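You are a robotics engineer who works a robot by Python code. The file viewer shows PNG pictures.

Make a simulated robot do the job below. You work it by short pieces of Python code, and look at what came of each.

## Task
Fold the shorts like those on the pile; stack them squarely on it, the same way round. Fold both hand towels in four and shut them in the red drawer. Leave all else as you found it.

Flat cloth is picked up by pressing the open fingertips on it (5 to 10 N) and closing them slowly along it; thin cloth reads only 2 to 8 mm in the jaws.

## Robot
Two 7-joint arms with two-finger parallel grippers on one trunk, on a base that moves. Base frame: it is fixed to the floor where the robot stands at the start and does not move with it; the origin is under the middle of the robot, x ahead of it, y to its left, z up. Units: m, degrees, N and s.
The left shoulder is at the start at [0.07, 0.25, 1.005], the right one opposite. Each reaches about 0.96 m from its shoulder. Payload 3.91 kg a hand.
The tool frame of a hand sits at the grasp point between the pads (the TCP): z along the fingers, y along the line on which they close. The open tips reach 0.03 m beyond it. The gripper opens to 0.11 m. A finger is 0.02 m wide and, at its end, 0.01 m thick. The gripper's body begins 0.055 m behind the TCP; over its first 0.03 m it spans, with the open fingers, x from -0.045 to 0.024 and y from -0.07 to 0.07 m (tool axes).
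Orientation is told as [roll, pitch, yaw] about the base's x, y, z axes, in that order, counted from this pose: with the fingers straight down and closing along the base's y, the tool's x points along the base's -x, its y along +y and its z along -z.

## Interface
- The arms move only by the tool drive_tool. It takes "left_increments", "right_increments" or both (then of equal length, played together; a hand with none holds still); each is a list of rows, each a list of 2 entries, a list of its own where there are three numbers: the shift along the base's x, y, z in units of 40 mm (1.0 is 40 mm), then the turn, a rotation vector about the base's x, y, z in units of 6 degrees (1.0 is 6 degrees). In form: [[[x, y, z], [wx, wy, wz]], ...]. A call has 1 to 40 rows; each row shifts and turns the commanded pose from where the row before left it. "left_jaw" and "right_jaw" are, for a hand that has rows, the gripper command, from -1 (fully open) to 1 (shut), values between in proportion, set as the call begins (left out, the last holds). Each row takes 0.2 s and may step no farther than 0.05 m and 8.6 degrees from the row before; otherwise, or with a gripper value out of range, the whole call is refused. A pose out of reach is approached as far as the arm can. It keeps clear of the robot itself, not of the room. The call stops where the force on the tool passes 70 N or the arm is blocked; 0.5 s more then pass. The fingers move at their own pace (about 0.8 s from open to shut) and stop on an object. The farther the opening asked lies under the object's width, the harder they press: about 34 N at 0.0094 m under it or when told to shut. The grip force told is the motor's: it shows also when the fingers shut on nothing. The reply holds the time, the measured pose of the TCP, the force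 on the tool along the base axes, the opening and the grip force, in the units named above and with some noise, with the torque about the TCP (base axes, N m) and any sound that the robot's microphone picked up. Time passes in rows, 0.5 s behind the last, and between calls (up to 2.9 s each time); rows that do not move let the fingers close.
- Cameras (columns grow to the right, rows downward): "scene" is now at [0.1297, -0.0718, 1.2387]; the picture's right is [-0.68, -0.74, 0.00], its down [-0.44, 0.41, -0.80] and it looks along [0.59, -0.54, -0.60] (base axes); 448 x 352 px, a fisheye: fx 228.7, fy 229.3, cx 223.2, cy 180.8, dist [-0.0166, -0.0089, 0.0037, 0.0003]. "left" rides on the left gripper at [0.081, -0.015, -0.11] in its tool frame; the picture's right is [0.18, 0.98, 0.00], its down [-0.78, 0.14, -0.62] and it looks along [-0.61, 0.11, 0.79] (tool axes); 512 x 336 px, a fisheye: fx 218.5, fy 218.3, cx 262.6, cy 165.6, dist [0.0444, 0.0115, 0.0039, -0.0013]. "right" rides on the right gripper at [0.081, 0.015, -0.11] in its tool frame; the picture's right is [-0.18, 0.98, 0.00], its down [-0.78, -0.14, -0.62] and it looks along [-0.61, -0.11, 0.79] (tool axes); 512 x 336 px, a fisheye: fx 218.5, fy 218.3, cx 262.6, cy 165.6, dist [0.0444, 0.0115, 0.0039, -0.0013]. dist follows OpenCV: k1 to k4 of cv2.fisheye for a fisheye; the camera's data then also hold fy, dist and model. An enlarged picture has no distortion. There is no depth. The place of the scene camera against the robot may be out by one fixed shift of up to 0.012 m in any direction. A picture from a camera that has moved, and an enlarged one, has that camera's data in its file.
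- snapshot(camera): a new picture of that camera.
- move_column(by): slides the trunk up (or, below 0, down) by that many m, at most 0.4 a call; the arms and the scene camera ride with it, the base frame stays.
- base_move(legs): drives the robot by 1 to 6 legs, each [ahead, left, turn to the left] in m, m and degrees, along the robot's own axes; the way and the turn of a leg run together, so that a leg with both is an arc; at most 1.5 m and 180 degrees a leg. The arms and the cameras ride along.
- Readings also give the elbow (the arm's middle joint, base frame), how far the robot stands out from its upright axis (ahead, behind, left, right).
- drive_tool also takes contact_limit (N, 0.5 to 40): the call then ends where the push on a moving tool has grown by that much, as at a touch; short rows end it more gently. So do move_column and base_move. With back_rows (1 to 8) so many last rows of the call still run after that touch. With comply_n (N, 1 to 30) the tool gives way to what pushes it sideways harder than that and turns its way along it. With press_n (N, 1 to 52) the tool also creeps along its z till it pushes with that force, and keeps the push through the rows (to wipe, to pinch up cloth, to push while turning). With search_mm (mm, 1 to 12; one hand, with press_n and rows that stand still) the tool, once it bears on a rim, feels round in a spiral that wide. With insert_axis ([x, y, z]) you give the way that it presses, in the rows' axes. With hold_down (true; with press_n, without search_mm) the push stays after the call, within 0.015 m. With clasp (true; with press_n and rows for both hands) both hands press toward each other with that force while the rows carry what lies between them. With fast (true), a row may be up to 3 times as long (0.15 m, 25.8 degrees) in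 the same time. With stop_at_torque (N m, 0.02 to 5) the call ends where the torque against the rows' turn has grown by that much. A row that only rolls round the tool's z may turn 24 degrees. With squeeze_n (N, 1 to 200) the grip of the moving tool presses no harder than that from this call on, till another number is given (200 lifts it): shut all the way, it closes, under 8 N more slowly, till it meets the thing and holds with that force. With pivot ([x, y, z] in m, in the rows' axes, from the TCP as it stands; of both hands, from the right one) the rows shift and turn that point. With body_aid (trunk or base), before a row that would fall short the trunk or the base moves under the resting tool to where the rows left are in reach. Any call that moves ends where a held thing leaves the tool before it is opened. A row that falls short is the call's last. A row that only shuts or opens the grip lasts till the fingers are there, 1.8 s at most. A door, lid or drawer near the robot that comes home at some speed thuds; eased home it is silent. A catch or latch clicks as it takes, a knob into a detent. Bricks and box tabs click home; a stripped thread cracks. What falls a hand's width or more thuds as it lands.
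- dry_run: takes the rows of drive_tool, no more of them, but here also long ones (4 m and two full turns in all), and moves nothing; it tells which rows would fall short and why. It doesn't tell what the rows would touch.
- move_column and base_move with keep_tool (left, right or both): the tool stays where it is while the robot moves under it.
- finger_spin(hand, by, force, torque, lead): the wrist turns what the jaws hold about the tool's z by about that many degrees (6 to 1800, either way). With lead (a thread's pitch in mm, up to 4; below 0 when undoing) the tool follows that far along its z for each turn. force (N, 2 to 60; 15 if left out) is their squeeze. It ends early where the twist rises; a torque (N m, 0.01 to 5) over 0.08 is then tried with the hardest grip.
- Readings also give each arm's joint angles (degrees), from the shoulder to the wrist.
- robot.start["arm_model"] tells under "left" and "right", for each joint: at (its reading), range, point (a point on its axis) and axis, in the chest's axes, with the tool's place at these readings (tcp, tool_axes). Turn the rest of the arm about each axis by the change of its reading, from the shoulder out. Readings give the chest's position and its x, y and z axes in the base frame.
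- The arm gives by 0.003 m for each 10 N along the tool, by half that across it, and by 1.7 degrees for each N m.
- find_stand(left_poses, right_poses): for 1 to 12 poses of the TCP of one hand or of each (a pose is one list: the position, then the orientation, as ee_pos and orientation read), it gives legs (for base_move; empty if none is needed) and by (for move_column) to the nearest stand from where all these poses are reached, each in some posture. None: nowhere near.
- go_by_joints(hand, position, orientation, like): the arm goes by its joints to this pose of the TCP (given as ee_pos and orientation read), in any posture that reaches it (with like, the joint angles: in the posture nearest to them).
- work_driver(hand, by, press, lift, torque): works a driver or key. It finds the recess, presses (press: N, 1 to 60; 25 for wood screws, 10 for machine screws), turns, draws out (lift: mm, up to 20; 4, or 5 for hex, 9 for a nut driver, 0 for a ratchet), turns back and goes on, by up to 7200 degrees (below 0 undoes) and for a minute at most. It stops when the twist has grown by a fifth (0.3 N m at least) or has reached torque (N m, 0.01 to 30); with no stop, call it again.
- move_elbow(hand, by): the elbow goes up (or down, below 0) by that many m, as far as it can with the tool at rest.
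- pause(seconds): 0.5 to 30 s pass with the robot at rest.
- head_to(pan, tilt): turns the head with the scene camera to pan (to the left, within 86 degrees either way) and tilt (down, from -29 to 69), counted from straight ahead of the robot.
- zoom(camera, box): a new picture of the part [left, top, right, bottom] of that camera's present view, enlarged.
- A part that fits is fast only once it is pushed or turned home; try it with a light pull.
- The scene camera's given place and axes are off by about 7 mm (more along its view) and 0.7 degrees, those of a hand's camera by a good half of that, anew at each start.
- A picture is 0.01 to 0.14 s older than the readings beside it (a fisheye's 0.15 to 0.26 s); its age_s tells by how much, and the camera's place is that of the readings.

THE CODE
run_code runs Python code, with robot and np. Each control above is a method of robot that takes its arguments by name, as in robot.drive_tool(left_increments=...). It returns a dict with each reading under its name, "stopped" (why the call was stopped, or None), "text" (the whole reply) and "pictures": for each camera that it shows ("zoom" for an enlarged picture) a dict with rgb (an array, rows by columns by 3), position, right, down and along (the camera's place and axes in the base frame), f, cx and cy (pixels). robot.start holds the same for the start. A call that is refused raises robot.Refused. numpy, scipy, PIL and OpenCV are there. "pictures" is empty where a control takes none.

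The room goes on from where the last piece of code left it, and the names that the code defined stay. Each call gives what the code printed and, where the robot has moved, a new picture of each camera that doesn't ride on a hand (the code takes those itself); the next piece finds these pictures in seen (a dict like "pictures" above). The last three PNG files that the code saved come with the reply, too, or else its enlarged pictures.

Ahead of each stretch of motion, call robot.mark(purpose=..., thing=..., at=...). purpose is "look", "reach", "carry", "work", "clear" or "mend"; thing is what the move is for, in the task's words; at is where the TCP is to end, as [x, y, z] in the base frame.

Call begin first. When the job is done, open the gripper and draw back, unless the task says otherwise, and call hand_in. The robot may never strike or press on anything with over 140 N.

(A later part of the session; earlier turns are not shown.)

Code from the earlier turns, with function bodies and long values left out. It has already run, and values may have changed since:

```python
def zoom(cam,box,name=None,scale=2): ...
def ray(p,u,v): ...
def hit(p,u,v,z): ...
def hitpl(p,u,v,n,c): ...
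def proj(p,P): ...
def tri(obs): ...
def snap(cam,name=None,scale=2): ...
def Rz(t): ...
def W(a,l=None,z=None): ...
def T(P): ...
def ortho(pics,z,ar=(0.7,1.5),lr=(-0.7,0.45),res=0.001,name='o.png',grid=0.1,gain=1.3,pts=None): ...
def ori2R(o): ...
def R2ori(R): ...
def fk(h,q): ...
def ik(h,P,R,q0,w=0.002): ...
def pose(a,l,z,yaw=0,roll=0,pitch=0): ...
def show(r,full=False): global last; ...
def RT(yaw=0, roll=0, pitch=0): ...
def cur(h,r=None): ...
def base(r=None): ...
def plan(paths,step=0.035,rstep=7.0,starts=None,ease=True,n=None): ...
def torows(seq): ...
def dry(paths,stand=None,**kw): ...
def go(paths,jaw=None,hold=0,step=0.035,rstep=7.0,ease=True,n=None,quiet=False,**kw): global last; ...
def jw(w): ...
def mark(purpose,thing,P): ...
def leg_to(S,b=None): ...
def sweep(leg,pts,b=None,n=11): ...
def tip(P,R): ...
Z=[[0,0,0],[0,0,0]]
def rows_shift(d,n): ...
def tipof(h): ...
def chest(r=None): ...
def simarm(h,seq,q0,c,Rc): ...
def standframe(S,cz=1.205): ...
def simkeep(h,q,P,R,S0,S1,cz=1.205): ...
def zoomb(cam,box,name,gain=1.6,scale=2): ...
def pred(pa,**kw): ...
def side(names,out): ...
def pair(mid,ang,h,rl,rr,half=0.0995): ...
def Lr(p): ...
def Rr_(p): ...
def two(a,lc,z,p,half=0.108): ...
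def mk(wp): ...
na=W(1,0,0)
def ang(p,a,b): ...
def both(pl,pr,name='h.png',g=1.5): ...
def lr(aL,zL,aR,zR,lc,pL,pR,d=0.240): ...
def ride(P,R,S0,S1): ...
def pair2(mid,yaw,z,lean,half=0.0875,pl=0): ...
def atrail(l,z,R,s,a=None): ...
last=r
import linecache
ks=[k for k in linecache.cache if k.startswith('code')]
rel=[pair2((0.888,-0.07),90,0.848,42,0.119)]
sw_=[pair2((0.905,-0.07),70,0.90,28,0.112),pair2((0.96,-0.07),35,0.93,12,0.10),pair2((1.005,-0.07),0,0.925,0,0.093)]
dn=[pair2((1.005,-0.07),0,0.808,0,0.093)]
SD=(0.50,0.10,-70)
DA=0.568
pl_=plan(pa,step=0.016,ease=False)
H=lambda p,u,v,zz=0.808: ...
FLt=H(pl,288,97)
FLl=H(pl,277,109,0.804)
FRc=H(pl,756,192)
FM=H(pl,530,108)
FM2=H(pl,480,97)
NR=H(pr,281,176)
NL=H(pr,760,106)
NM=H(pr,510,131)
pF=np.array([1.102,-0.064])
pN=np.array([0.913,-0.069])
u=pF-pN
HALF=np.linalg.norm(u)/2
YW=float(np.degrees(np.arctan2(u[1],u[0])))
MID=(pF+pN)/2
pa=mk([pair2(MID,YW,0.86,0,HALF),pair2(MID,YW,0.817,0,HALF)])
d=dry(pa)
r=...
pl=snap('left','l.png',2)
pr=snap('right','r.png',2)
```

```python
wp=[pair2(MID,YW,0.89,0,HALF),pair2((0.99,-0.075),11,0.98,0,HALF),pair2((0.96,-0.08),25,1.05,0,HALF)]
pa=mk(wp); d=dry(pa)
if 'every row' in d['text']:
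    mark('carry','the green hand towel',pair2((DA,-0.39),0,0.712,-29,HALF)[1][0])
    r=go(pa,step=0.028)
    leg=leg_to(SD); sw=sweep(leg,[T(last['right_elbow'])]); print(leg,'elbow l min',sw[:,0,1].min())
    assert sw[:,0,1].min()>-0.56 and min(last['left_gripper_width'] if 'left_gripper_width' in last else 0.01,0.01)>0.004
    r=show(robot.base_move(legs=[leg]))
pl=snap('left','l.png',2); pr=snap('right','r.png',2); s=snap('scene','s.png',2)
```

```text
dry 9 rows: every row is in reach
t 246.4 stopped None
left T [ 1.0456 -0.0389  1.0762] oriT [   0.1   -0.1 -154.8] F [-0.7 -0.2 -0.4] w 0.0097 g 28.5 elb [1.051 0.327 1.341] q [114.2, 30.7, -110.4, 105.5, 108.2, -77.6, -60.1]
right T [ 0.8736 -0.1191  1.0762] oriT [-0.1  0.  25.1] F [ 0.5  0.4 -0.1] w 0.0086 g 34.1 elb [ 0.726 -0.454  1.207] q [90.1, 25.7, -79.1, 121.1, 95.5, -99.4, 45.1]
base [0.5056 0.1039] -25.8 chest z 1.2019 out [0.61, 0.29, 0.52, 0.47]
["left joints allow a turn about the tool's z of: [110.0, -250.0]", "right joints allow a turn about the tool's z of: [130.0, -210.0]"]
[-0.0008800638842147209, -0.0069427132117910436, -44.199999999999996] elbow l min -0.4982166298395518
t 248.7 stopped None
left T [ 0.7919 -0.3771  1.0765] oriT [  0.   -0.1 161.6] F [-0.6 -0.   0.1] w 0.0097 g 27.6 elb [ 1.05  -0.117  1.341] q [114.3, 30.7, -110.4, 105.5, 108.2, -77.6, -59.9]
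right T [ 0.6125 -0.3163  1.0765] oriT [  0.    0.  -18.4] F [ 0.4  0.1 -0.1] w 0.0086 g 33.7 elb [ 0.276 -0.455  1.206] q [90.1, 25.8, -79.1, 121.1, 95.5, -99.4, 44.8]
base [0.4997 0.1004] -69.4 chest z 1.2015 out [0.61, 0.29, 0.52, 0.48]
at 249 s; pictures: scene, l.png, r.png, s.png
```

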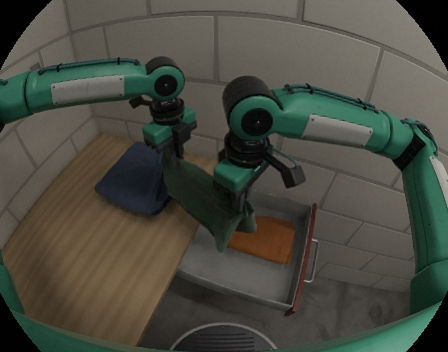

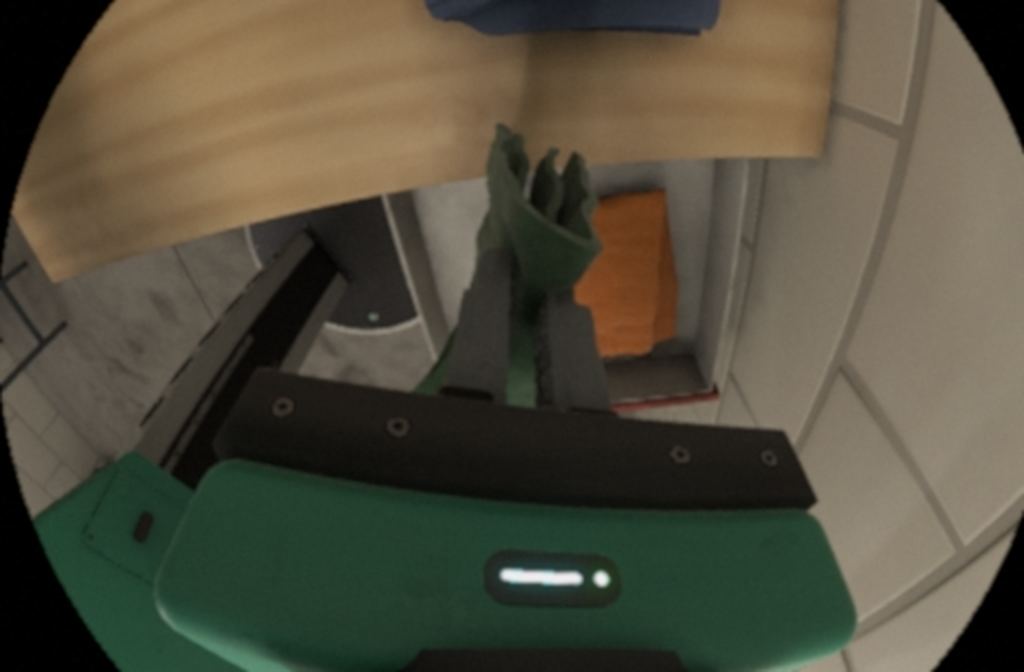

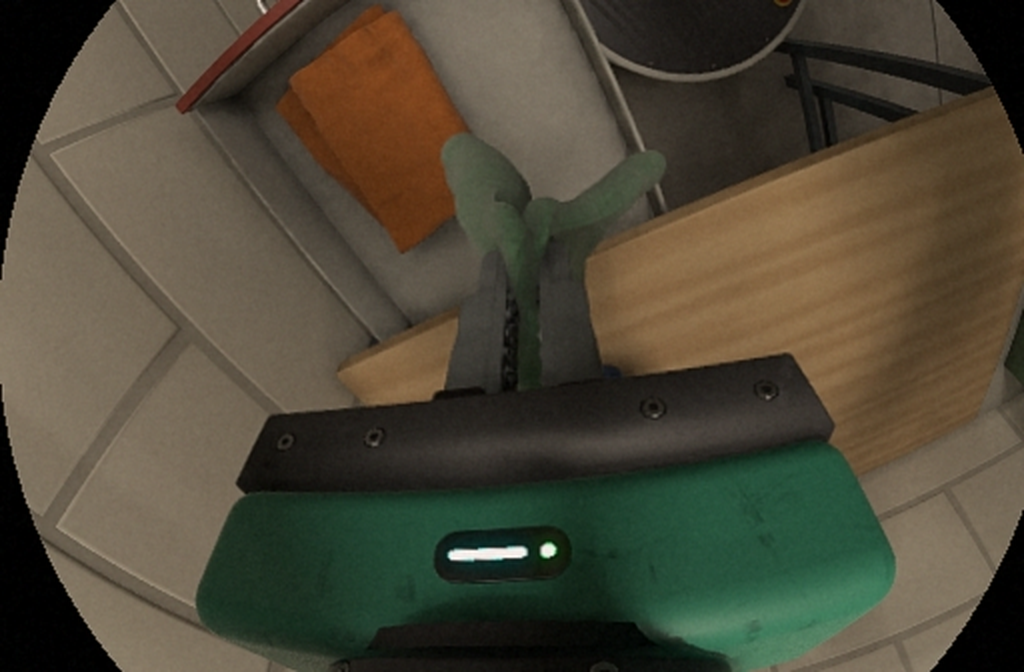

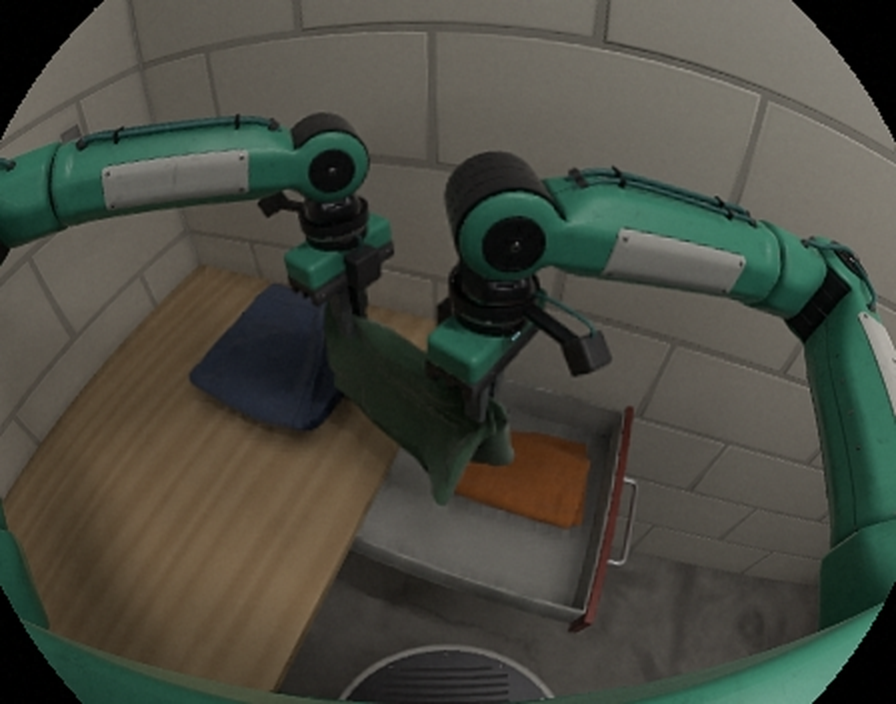

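```python
pl41,pr41,s41=pl,pr,s
print('rim R cam',H(pr,572,5,0.77).round(3),H(pr,610,85,0.77).round(3),H(pr,660,205,0.77).round(3))
print('rim L cam',H(pl,385,197,0.77).round(3),H(pl,433,355,0.77).round(3))
print('rim scene',H(s,356,548,0.77).round(3),H(s,575,620,0.77).round(3))
print('orange R cam',[H(pr,u,v,0.70).round(3) for u,v in [(397,12),(468,130),(402,251),(277,106),(291,78),(365,10)]])
print('orange scene',[H(s,u,v,0.70).round(3) for u,v in [(573,527),(455,490),(589,443)]])
print('table edge',H(pr,700,200,0.80).round(3),H(pr,400,335,0.80).round(3),H(pl,450,182,0.80).round(3))
for o in [[(s,441/2,503/2),(pr,660/2,160/2)],[(s,508/2,462/2),(pr,455/2,143/2)]]:
    P,e=tri(o); print('flap',T(P).round(3),e)
print(tipof('left'),tipof('right'))
zz=zoomb('scene',[150,140,290,270],'z.png',2.0)
```

```text
rim R cam [ 0.536 -0.229  0.77 ] [ 0.615 -0.231  0.77 ] [ 0.748 -0.232  0.77 ]
rim L cam [ 0.742 -0.226  0.77 ] [ 0.527 -0.22   0.77 ]
rim scene [ 0.752 -0.192  0.77 ] [ 0.419 -0.193  0.77 ]
orange R cam [array([ 0.451, -0.377,  0.7  ]), array([ 0.599, -0.381,  0.7  ]), array([ 0.685, -0.535,  0.7  ]), array([ 0.45 , -0.552,  0.7  ]), array([ 0.436, -0.517,  0.7  ]), array([ 0.429, -0.403,  0.7  ])]
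orange scene [array([ 0.448, -0.366,  0.7  ]), array([ 0.661, -0.369,  0.7  ]), array([ 0.454, -0.542,  0.7  ])]
table edge [ 0.745 -0.197  0.8  ] [ 0.741 -0.552  0.8  ] [ 0.755 -0.303  0.8  ]
flap [ 0.636 -0.24   0.938] [0.0018, 0.0018]
flap [ 0.583 -0.359  0.864] [0.0007, 0.0007]
[ 0.7919 -0.3771  1.0465] [ 0.6125 -0.3163  1.0465]
at 251 s; pictures: z.png
```

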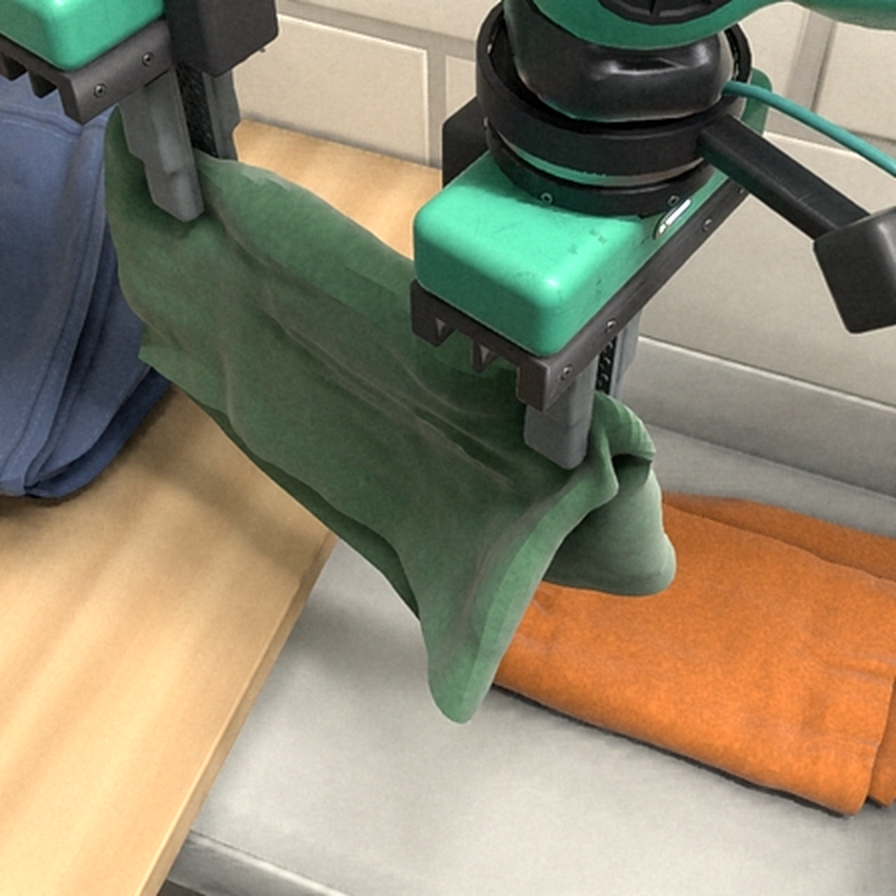

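```python
inn=[pair2((0.625,-0.235),-7,0.985,-12,HALF,-5),pair2((DA,-0.145),0,0.895,-28,HALF,-9),pair2((DA,-0.185),0,0.84,-35,HALF,-9),pair2((DA,-0.29),0,0.79,-36,HALF,-9)]
lay=[pair2((DA,-0.34),0,0.755,-33,HALF,-9),pair2((DA,-0.37),0,0.712,-29,HALF,-9)]
d=dry(mk(inn+lay),step=0.03); pred(mk(inn+lay),step=0.04,ease=False)
if 'every row' in d['text']:
    r=go(mk(inn),step=0.026)
    pl=snap('left','l.png',2); pr=snap('right','r.png',2); s=snap('scene','s.png',2)
```

```text
dry 24 rows: every row is in reach
left err 0.000 elbow min [ 0.845 -0.263  1.118] max [ 1.05  -0.121  1.349] end [ 0.845 -0.263  1.118] wrist end [ 0.632 -0.477  0.902] q [  80.   -6. -127.   62.  113.  -80.  -45.]
right err 0.011 elbow min [ 0.108 -0.458  1.031] max [ 0.276 -0.378  1.205] end [ 0.138 -0.385  1.031] wrist end [ 0.473 -0.477  0.904] q [ 56.  44. -88.  96.  91. -80. -20.]
t 256.4 stopped None
left T [ 0.6592 -0.308   0.8138] oriT [-36.    8.8 179.9] F [-2.1 -0.3 -0.5] w 0.0097 g 26.9 elb [ 0.897 -0.254  1.175] q [87.8, 1.8, -123.9, 84.3, 118.6, -82.5, -35.3]
right T [ 0.4733 -0.3077  0.8141] oriT [36.1  0.  -0.1] F [1.4 0.2 0. ] w 0.0082 g 34.2 elb [ 0.113 -0.384  1.054] q [58.7, 47.7, -88.3, 112.0, 98.2, -81.9, -8.7]
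base [0.4999 0.1003] -69.4 chest z 1.2008 out [0.59, 0.29, 0.32, 0.6]
["left joints allow a turn about the tool's z of: [140.0, -220.0]", "right joints allow a turn about the tool's z of: [180.0, -160.0]"]
at 257 s; pictures: scene, l.png, r.png, s.png
```

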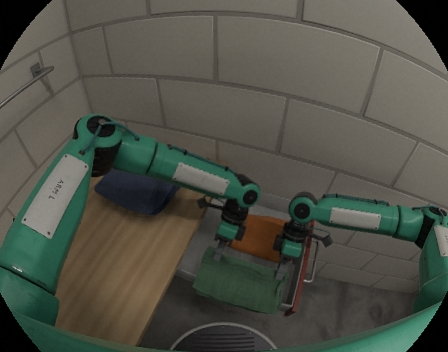

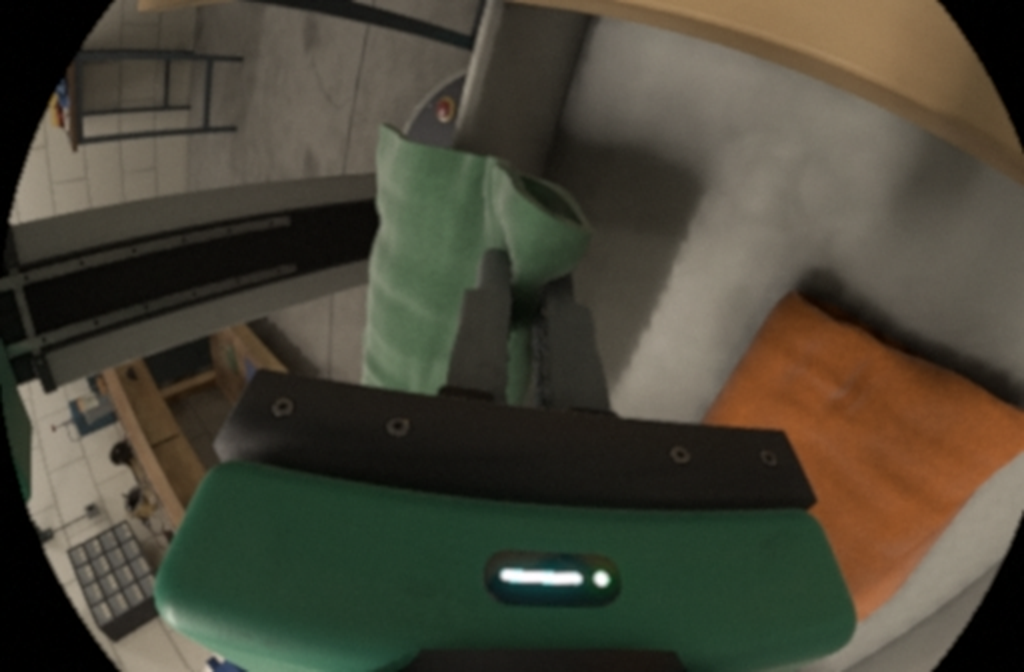

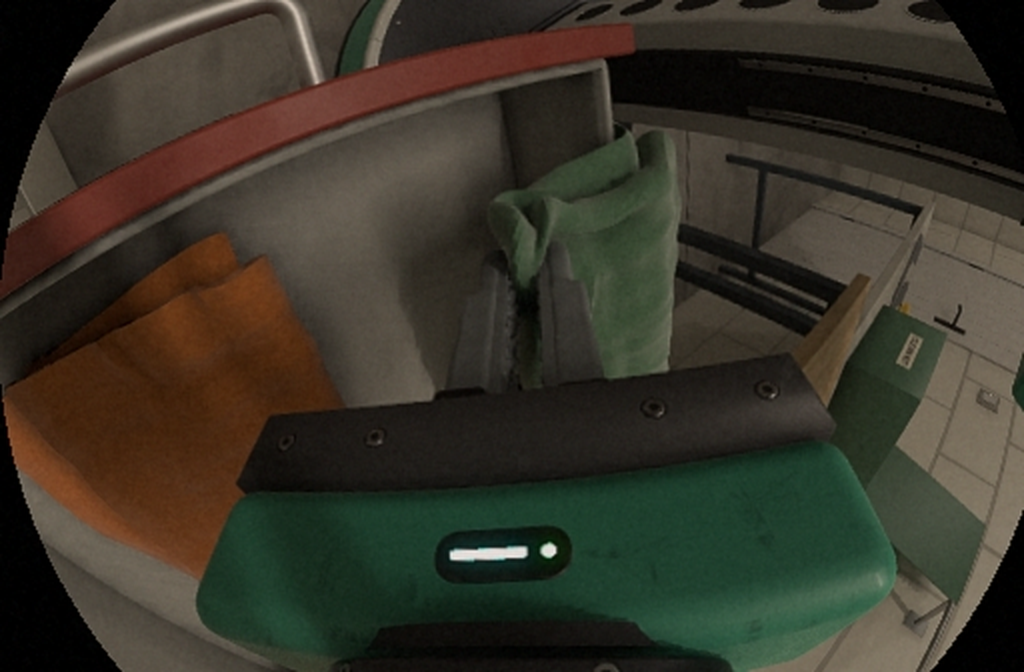

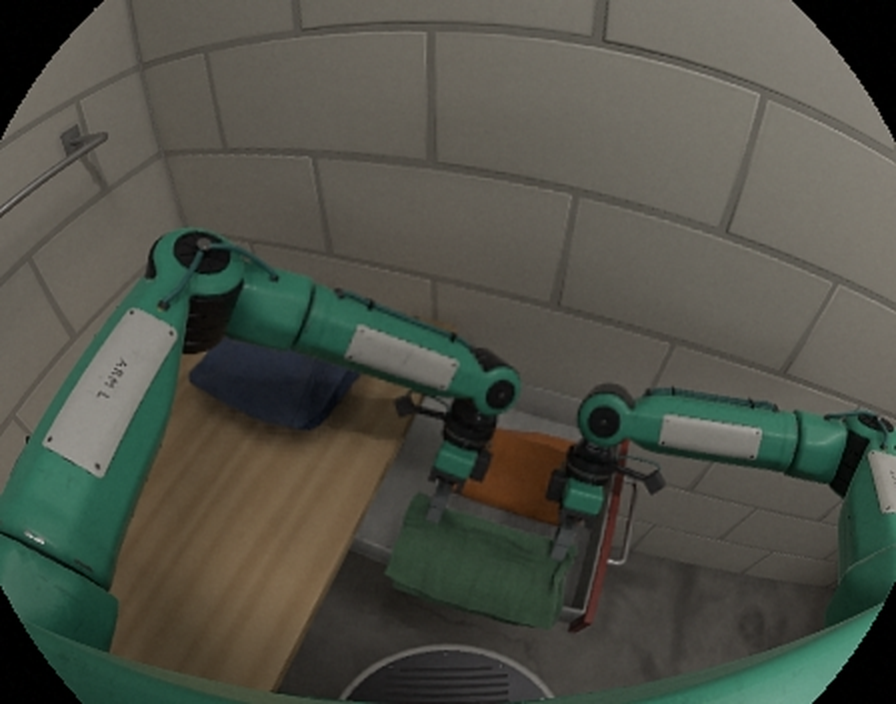

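```python
lay=[pair2((DA,-0.335),0,0.756,-34,HALF-0.001,-9),pair2((DA,-0.362),0,0.731,-31,HALF-0.001,-9),pair2((DA,-0.379),0,0.712,-29,HALF-0.001,-9)]
d=dry(mk(lay),step=0.012)
if 'every row' in d['text']:
    r=go(mk(lay),step=0.012)
    pl=snap('left','l.png',2); pr=snap('right','r.png',2); zz=zoomb('scene',[170,200,330,330],'z.png',2.0)
```

```text
dry 12 rows: every row is in reach
t 260.2 stopped None
left T [ 0.658  -0.3934  0.7376] oriT [ -29.2    9.5 -179.9] F [-0.6  0.3  0.1] w 0.0097 g 27.6 elb [ 0.845 -0.259  1.107] q [77.7, -5.4, -123.0, 60.7, 109.8, -83.3, -45.2]
right T [ 0.4754 -0.3938  0.7383] oriT [28.9 -0.3  0. ] F [0.2 0.3 0.2] w 0.0082 g 34.1 elb [ 0.14  -0.386  1.035] q [56.7, 43.2, -88.9, 95.2, 91.4, -79.3, -20.4]
base [0.4999 0.1003] -69.3 chest z 1.2018 out [0.65, 0.29, 0.31, 0.58]
["left joints allow a turn about the tool's z of: [120.0, -220.0]", "right joints allow a turn about the tool's z of: [190.0, -150.0]"]
at 260 s; pictures: scene, l.png, r.png, z.png
```

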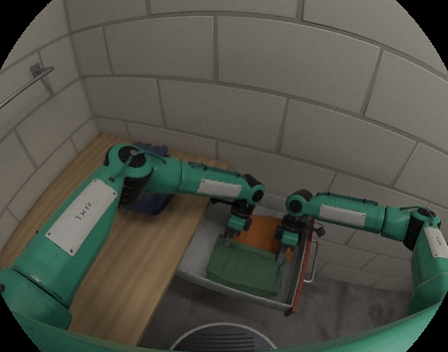

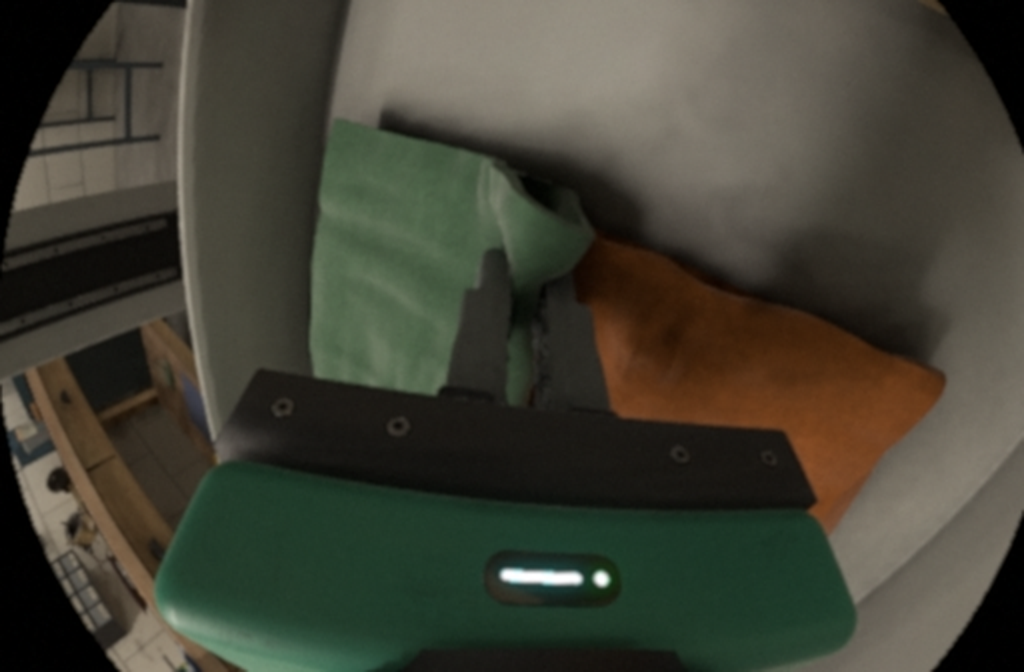

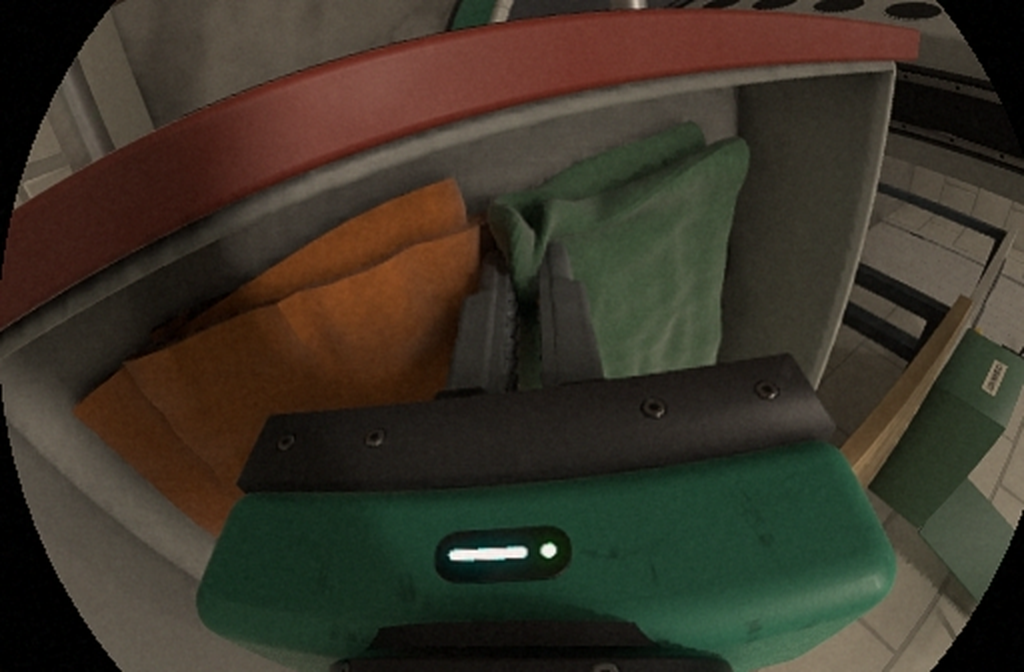

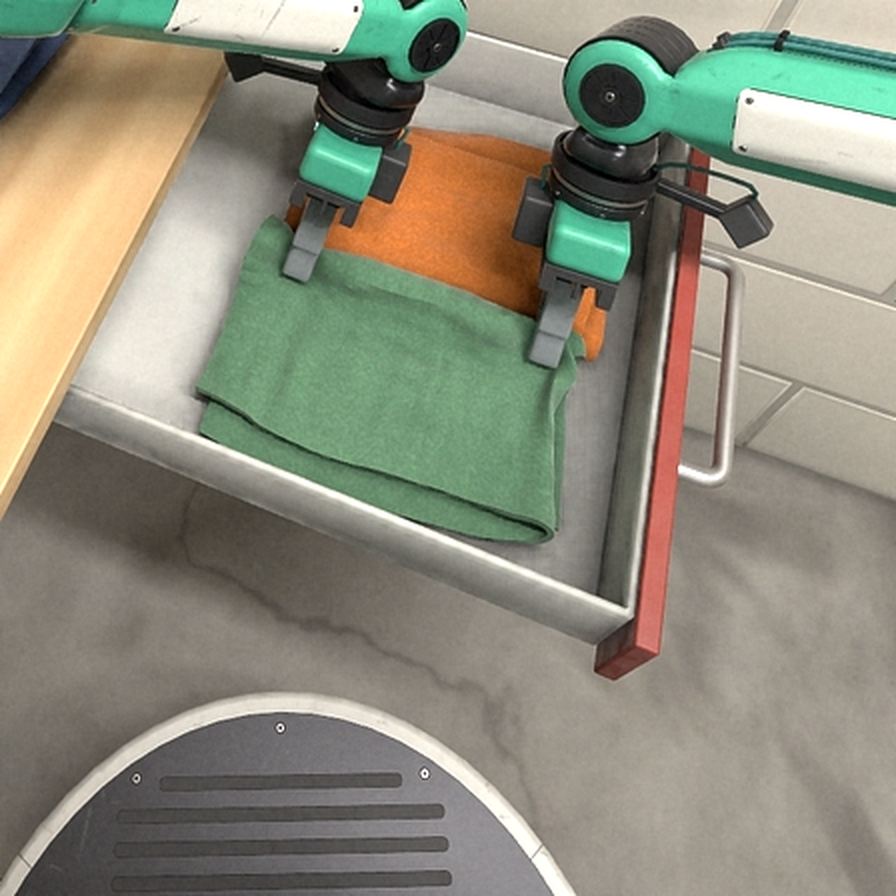

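```python
for nm,o in dict(topnear=[(zz,548/2,540/2),(pr,745/2,145/2)],lownear=[(zz,558/2,528/2),(pr,697/2,125/2)],topfar=[(zz,196/2,390/2),(pl,335/2,120/2)]).items():
    P,e=tri(o); print(nm,T(P).round(3),e)
print('low near',H(pr,697,125,0.695).round(3),'top near',H(pr,745,145,0.705).round(3),H(pr,745,145,0.715).round(3),'far',H(pl,335,120,0.705).round(3))
print('floor corner',H(pr,737,88,0.688).round(3),'rim corner',H(pr,893,65,0.765).round(3),'red top',H(pr,918,57,0.782).round(3),H(pr,918,30,0.782).round(3))
print('handle (scene)',H(zz,716,478,0.715).round(3),H(zz,735,270,0.715).round(3),H(zz,728,375,0.715).round(3))
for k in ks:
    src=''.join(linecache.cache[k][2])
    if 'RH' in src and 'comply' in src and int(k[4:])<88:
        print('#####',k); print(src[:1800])
```

```text
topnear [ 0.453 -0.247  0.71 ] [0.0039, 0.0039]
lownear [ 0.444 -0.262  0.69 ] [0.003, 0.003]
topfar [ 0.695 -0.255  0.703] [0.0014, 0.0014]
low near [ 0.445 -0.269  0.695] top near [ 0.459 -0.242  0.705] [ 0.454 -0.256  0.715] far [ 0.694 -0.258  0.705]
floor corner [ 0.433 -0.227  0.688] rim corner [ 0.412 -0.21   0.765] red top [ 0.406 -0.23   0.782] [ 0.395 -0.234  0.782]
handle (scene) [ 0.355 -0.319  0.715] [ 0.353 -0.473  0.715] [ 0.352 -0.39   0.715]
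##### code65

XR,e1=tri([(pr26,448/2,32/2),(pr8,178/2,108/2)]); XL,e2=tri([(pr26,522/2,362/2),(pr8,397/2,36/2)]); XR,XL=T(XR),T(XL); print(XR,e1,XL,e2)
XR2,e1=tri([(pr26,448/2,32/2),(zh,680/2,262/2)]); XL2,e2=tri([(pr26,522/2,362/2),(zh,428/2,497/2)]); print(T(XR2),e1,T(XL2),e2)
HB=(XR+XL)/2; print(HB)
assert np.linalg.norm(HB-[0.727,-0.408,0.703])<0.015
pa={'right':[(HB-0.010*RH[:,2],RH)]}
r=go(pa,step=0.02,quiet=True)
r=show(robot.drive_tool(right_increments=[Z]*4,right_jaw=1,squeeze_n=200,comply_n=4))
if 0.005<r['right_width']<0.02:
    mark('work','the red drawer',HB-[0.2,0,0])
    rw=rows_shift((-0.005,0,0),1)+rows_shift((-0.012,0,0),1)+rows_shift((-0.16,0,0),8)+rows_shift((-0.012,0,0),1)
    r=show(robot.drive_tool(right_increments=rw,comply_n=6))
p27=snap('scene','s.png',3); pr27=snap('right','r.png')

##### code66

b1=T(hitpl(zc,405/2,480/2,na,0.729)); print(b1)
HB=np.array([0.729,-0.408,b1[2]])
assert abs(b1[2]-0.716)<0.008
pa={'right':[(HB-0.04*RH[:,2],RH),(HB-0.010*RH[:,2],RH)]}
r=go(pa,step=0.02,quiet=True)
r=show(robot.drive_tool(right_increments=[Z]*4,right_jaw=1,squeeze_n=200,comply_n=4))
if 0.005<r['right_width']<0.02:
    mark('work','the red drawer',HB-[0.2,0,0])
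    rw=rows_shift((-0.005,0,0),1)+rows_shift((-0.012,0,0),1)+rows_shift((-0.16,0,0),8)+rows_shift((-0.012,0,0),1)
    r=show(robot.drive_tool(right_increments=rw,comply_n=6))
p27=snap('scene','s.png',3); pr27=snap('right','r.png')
at 260 s; pictures: none, as the robot has not moved
```

```python
RH=Rr_(-45); print(np.abs(RH-RT(90,0,-45)).max())
w1=pair2((DA,-0.402),0,0.753,-29,HALF,-9)
pa={'left':[w1[0],tip((0.665,-0.395,0.86),RT(180,15,-5)),tip((0.74,-0.26,0.975),RT(188)),tip((0.84,-0.07,1.02),RT(205))],
    'right':[w1[1],tip((0.452,-0.42,0.835),RT(18,18,-5)),tip((0.36,-0.415,0.835),RT(60,6,-25)),tip((0.322,-0.406,0.755),RH)]}
d=dry(pa,step=0.035); pred(pa,step=0.04,ease=False)
print(R2ori(w1[0][1]),R2ori(RT(180,15,-5)))
```

```text
0.0
dry 22 rows: left hand would fall short: row 19, 20, 21, 22 (row 19: joint 4 at its end (1 is at the shoulder); short by 0.021 m and 2.0 degrees; the last pose is in reach with the trunk moved by -0.15 m; with body_aid the robot looks for a place from which the rows are in reach)
left err 0.060 elbow min [ 0.841 -0.265  1.104] max [1.155 0.093 1.334] end [1.155 0.093 1.265] wrist end [ 0.872 -0.145  1.242] q [ 113.   67. -106.  142.  110.  -89.  -13.]
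right err 0.000 elbow min [-0.068 -0.396  1.034] max [ 0.141 -0.214  1.166] end [-0.068 -0.214  1.124] wrist end [ 0.167 -0.406  0.911] q [   3.   81.  -45.  111.  119.  -30. -170.]
[-29.   9. 180.] [-15.   5. 180.]
at 260 s; pictures: scene
```

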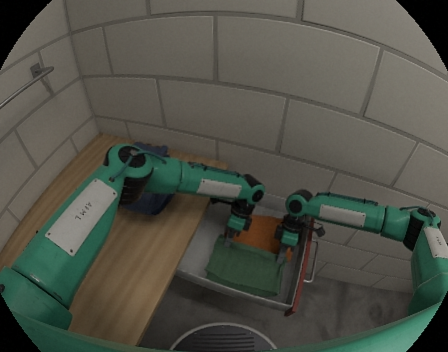

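```python
RP=RT(0,0,-32); print(RP[:,2].round(3),RP[:,0].round(3))
nP=-RP[:,0]; zP=RP[:,2]
def pushtip(a): return np.array([a,-0.406,0.715])-0.016*nP+0.016*zP
print(pushtip(0.358),pushtip(0.729))
pa={'left':[w1[0],tip((0.668,-0.395,0.86),RT(180,15,-5)),tip((0.79,-0.29,0.975),RT(186)),tip((1.0,-0.13,0.99),RT(200))],
    'right':[w1[1],tip((0.44,-0.415,0.83),RT(0,18,-8)),tip((0.345,-0.41,0.815),RT(0,6,-22)),tip((0.318,-0.406,0.705),RP)]}
d=dry(pa,step=0.035); pred(pa,step=0.04,ease=False)
pb={'right':pa['right']+[tip(pushtip(0.37),RP),tip(pushtip(0.735),RP)]}
d=dry(pb,step=0.04); pred(pb,step=0.04,ease=False)
```

```text
[ 0.53   0.    -0.848] [-0.848  0.    -0.53 ]
[ 0.3529 -0.406   0.693 ] [ 0.7239 -0.406   0.693 ]
dry 21 rows: every row is in reach
left err 0.000 elbow min [ 0.841 -0.265  1.104] max [1.155 0.209 1.313] end [1.15  0.209 1.223] wrist end [ 1.   -0.13  1.21] q [ 122.   84. -122.  133.   92.  -88.  -43.]
right err 0.000 elbow min [-0.053 -0.395  1.034] max [ 0.141 -0.254  1.154] end [-0.045 -0.26   1.127] wrist end [ 0.201 -0.406  0.892] q [ 43.  78. -89. 110.  93. -27. -53.]
dry 23 rows: right hand would fall short: row 21, 22, 23 (row 21: the arm would meet the other arm; short by 0.014 m and 0.0 degrees; the last pose is in reach with the trunk moved by 0.2 m; with body_aid the robot looks for a place from which the rows are in reach)
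right err 0.000 elbow min [-0.05  -0.395  0.962] max [ 0.253 -0.258  1.152] end [ 0.253 -0.376  0.962] wrist end [ 0.613 -0.406  0.88 ] q [ 49.  25. -84.  90.  55. -47.  -3.]
at 260 s; pictures: scene
```

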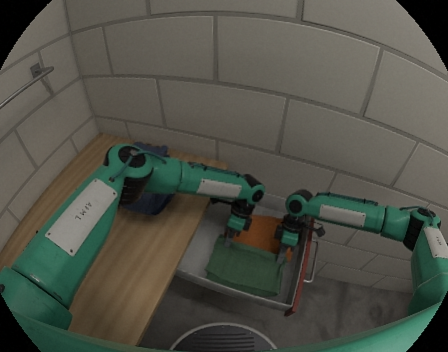

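```python
p1={h:w[:1] for h,w in pa.items()}; 
mark('clear','the green hand towel',pa['right'][1][0])
q=plan(p1,step=0.016,ease=False)
r=show(robot.drive_tool(left_increments=[Z]*2+torows(q['left']),right_increments=[Z]*2+torows(q['right']),left_jaw=jw(0.03),right_jaw=jw(0.03)))
pl42=snap('left'); pr42=snap('right')
if not r['stopped']:
    mark('reach','the red drawer',pa['right'][-1][0])
    r=go({h:w[1:] for h,w in pa.items()},step=0.035)
pr=snap('right','r.png',2); zz=zoomb('scene',[170,190,330,330],'z.png',2.0); zp=zoomb('scene',[80,120,220,240],'p.png',2.4)
```

```text
t 262.5 stopped None
left T [ 0.6584 -0.4164  0.7793] oriT [ -28.9    8.6 -179.8] F [-0.1 -0.   0. ] w 0.0296 g 0.0 elb [ 0.848 -0.263  1.128] q [80.7, -5.1, -119.9, 60.0, 111.0, -86.8, -46.7]
right T [ 0.4728 -0.4163  0.7793] oriT [28.9  0.1 -0. ] F [-0.2  0.2  0.4] w 0.0304 g 0.1 elb [ 0.136 -0.395  1.057] q [60.9, 44.4, -88.1, 95.9, 94.7, -83.1, -20.4]
base [0.4999 0.1003] -69.3 chest z 1.2018 out [0.67, 0.29, 0.31, 0.59]
["left joints allow a turn about the tool's z of: [120.0, -230.0]", "right joints allow a turn about the tool's z of: [190.0, -150.0]"]
t 267.3 stopped None
left T [ 1.0002 -0.1289  1.0201] oriT [   0.1    0.4 -159.9] F [-0.2  0.   0.1] w 0.0296 g 0.0 elb [1.149 0.212 1.223] q [122.2, 84.3, -121.9, 133.1, 91.9, -88.2, -42.7]
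right T [ 0.3028 -0.4061  0.7299] oriT [  0.3 -31.7  -0. ] F [ 0.1  0.5 -0.2] w 0.0304 g 0.0 elb [-0.046 -0.258  1.125] q [41.1, 77.9, -87.1, 110.1, 92.5, -27.7, -52.6]
base [0.4999 0.1003] -69.3 chest z 1.2016 out [0.45, 0.29, 0.72, 0.71]
["left joints allow a turn about the tool's z of: [120.0, -210.0]", "right joints allow a turn about the tool's z of: [220.0, -120.0]"]
at 267 s; pictures: scene, r.png, z.png, p.png
```

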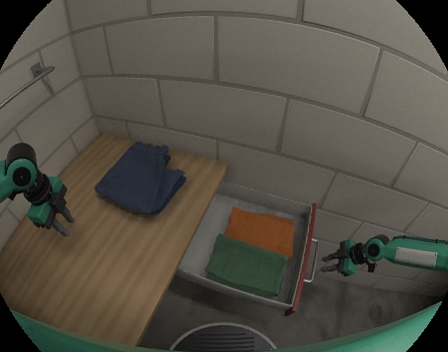

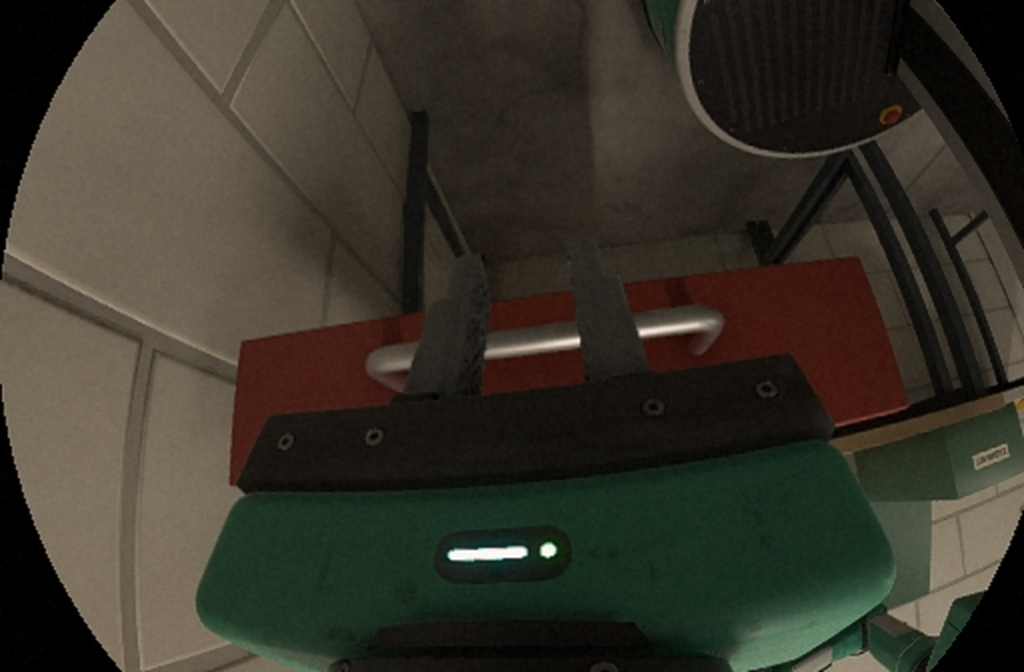

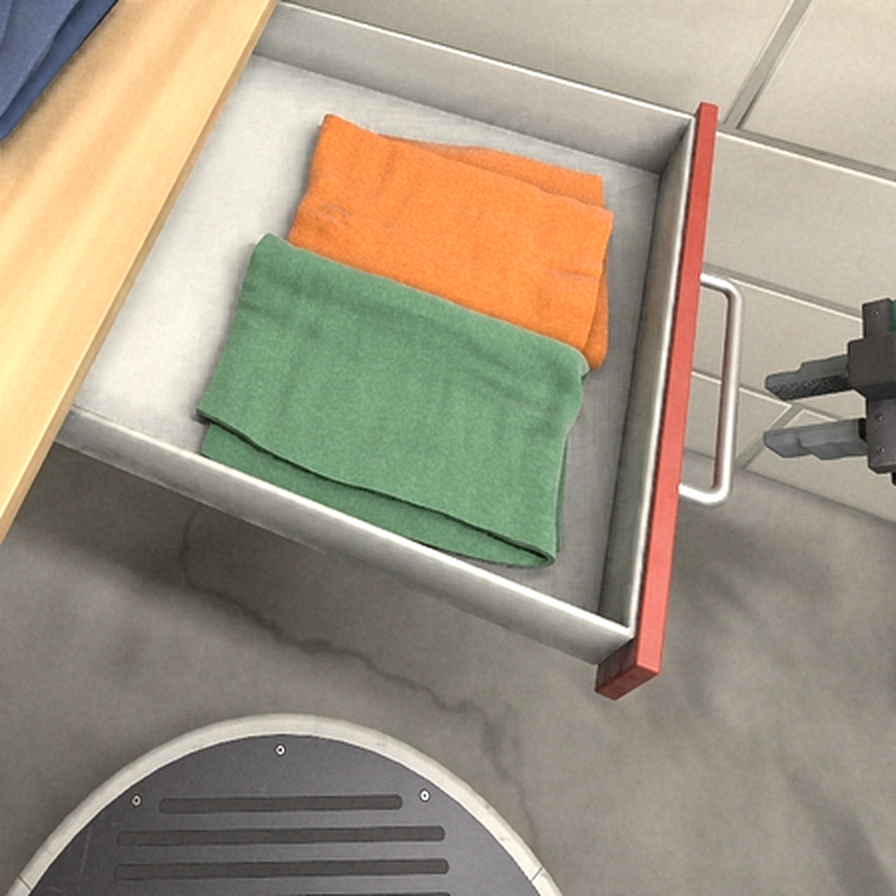

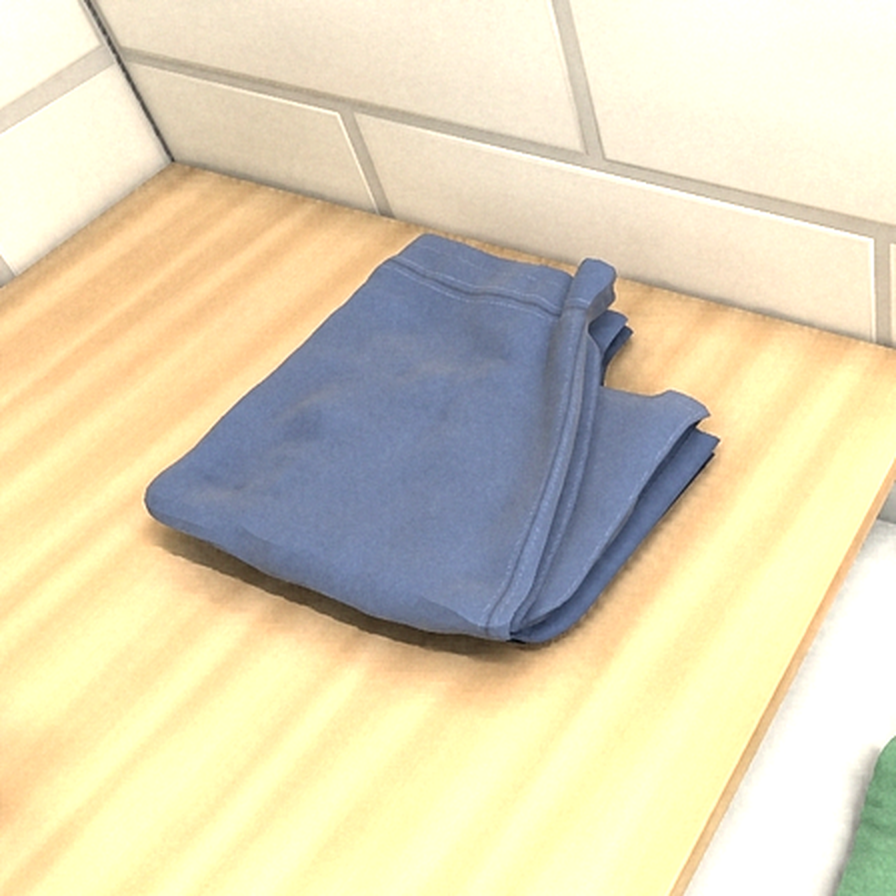

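```python
for o in [[(zz,716/2,497/2),(pr,712/2,321/2)],[(zz,735/2,292/2),(pr,378/2,364/2)]]:
    P,e=tri(o); print(T(P).round(4),e)
print([T(hitpl(pr,530/2,340/2,na,a)).round(4) for a in (0.352,0.358,0.364)])
zq=zoomb('scene',[140,135,200,195],'p.png',1.9)
```

```text
[ 0.3577 -0.3235  0.718 ] [0.0056, 0.0056]
[ 0.3518 -0.4768  0.7173] [0.0055, 0.0055]
[array([ 0.352 , -0.4106,  0.7186]), array([ 0.358 , -0.4112,  0.7165]), array([ 0.364 , -0.4118,  0.7143])]
at 267 s; pictures: p.png
```

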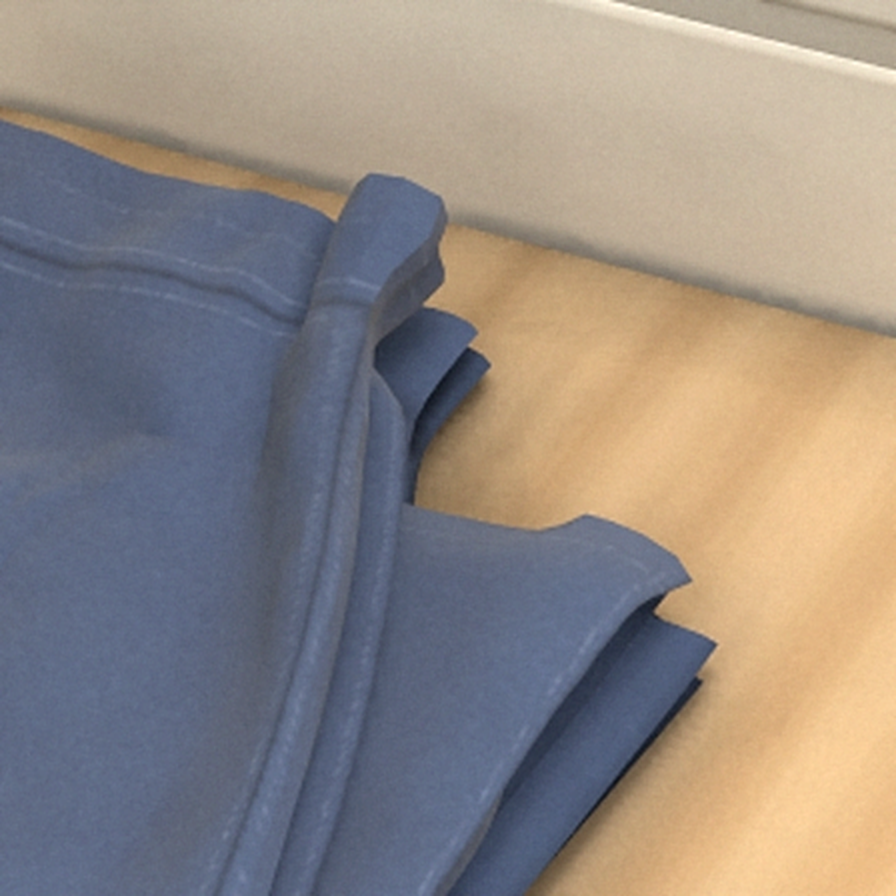

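```python
P0=tipof('right'); print(P0)
mark('work','the red drawer',tip(pushtip(0.729),RP)[0])
dz=0.695-P0[2]
rw=rows_shift((0.026,0,dz),2)+rows_shift((0.016,0,0),2)+rows_shift((0.015,0,0),1)+rows_shift((0.297,0,0),11)+rows_shift((0.014,0,0),1)+rows_shift((0.008,0,0),1)
d=robot.dry_run(right_increments=rw+rows_shift((0.04,0,0),2)); print(d['text'])
if 'every row' in d['text']:
    r=show(robot.drive_tool(right_increments=rw)); print(tipof('right'))
    pr=snap('right','r.png',2); s=snap('scene','s.png',2)
```

```text
[ 0.3186 -0.4059  0.7044]
every row is in reach
t 271.4 stopped None
left T [ 0.9989 -0.1301  1.0202] oriT [   0.1    0.5 -159.9] F [-0.3  0.1  0.1] w 0.0296 g 0.1 elb [1.149 0.212 1.223] q [122.3, 84.3, -121.9, 133.4, 91.9, -88.2, -42.5]
right T [ 0.6735 -0.4089  0.7173] oriT [ -0.1 -30.7  -0.1] F [-13.7  -5.9  -7.5] w 0.03 g 0.1 elb [ 0.218 -0.377  0.974] q [49.9, 30.0, -85.5, 94.7, 54.8, -46.9, -2.4]
base [0.4998 0.1003] -69.4 chest z 1.2015 out [0.58, 0.29, 0.72, 0.5]
["right joints allow a turn about the tool's z of: [220.0, -260.0]"]
[ 0.6888 -0.4089  0.6915]
at 271 s; pictures: scene, r.png, s.png
```

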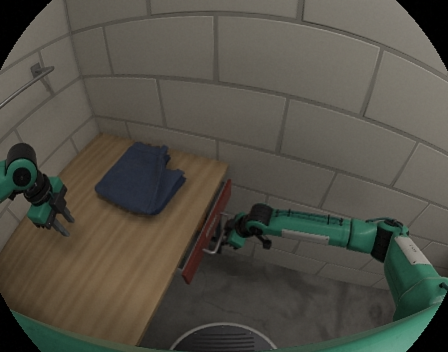

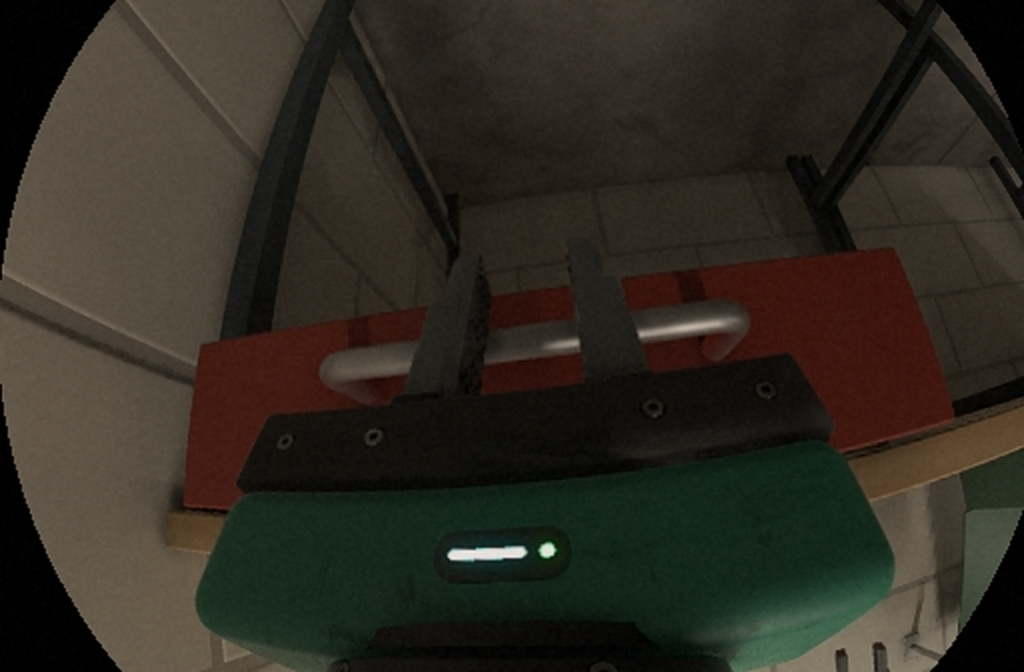

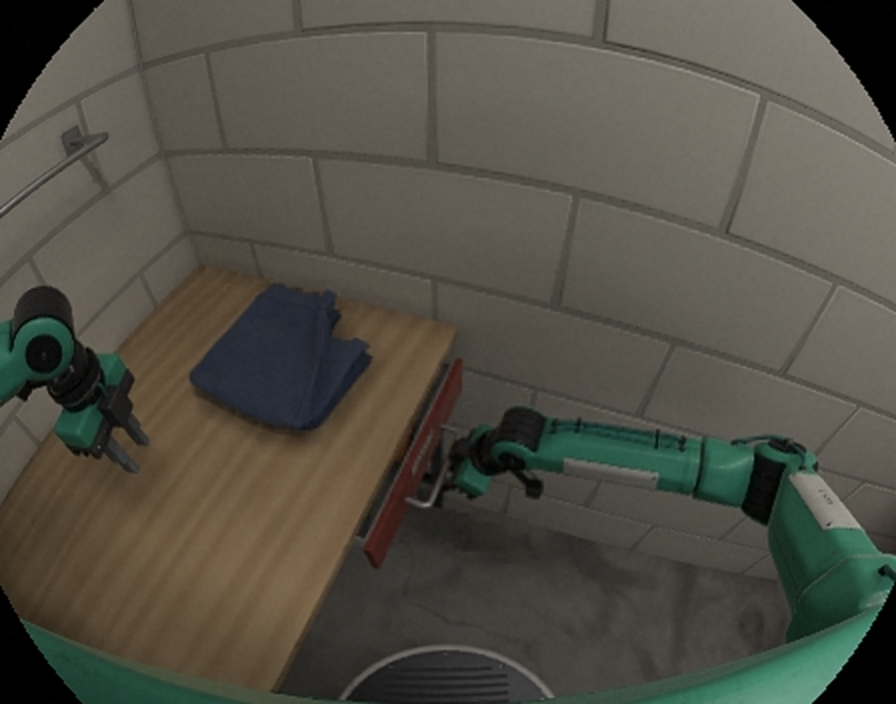

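```python
r=show(robot.drive_tool(right_increments=rows_shift((0.052,0.002,0),13),contact_limit=9)); print(tipof('right')); print(r['text'][-400:])
pr=snap('right','r.png',2); zz=zoomb('scene',[160,160,280,290],'z.png',2.0)
print([T(hitpl(pr,530/2,340/2,na,a)).round(4) for a in (0.72,0.729,0.738)])
```

```text
t 274.2 stopped stopped in row 11 (right hand): the force on the tool changed by as much as was asked; the commanded pose now lies on the row's line, as far along as the tool got
left T [ 1.0003 -0.1285  1.02  ] oriT [   0.1    0.4 -159.9] F [-0.2 -0.2  0.1] w 0.0296 g 0.1 elb [1.149 0.212 1.223] q [122.2, 84.3, -121.9, 133.3, 91.9, -88.2, -42.5]
right T [ 0.7097 -0.4079  0.717 ] oriT [ -0.3 -30.4   0. ] F [-4.  -0.5 -0.7] w 0.03 g 0.1 elb [ 0.252 -0.378  0.967] q [50.4, 25.1, -85.0, 90.6, 54.4, -48.1, -1.8]
base [0.5002 0.1004] -69.3 chest z 1.2015 out [0.59, 0.29, 0.72, 0.47]
["right joints allow a turn about the tool's z of: [220.0, -250.0]", 'heard: thud', "stopped in row 11 (right hand): the force on the tool changed by as much as was asked; the commanded pose now lies on the row's line, as far along as the tool got"]
[ 0.7249 -0.408   0.6911]
ing: [0.5031, -0.0846, -90.2]
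stands out: [0.59, 0.29, 0.72, 0.47]
chest position: [0.5037, -0.0908, 1.2015]
chest axes: [[-0.0018, -1.0, -0.0029], [1.0, -0.0018, -0.0007], [0.0007, -0.0029, 1.0]]
head pan, tilt: [-0.1, 48.0]
heard: thud
stopped in row 11 (right hand): the force on the tool changed by as much as was asked; the commanded pose now lies on the row's line, as far along as the tool got
[array([ 0.72  , -0.4083,  0.7193]), array([ 0.729 , -0.4093,  0.7159]), array([ 0.738 , -0.4104,  0.7125])]
at 274 s; pictures: scene, r.png, z.png
```

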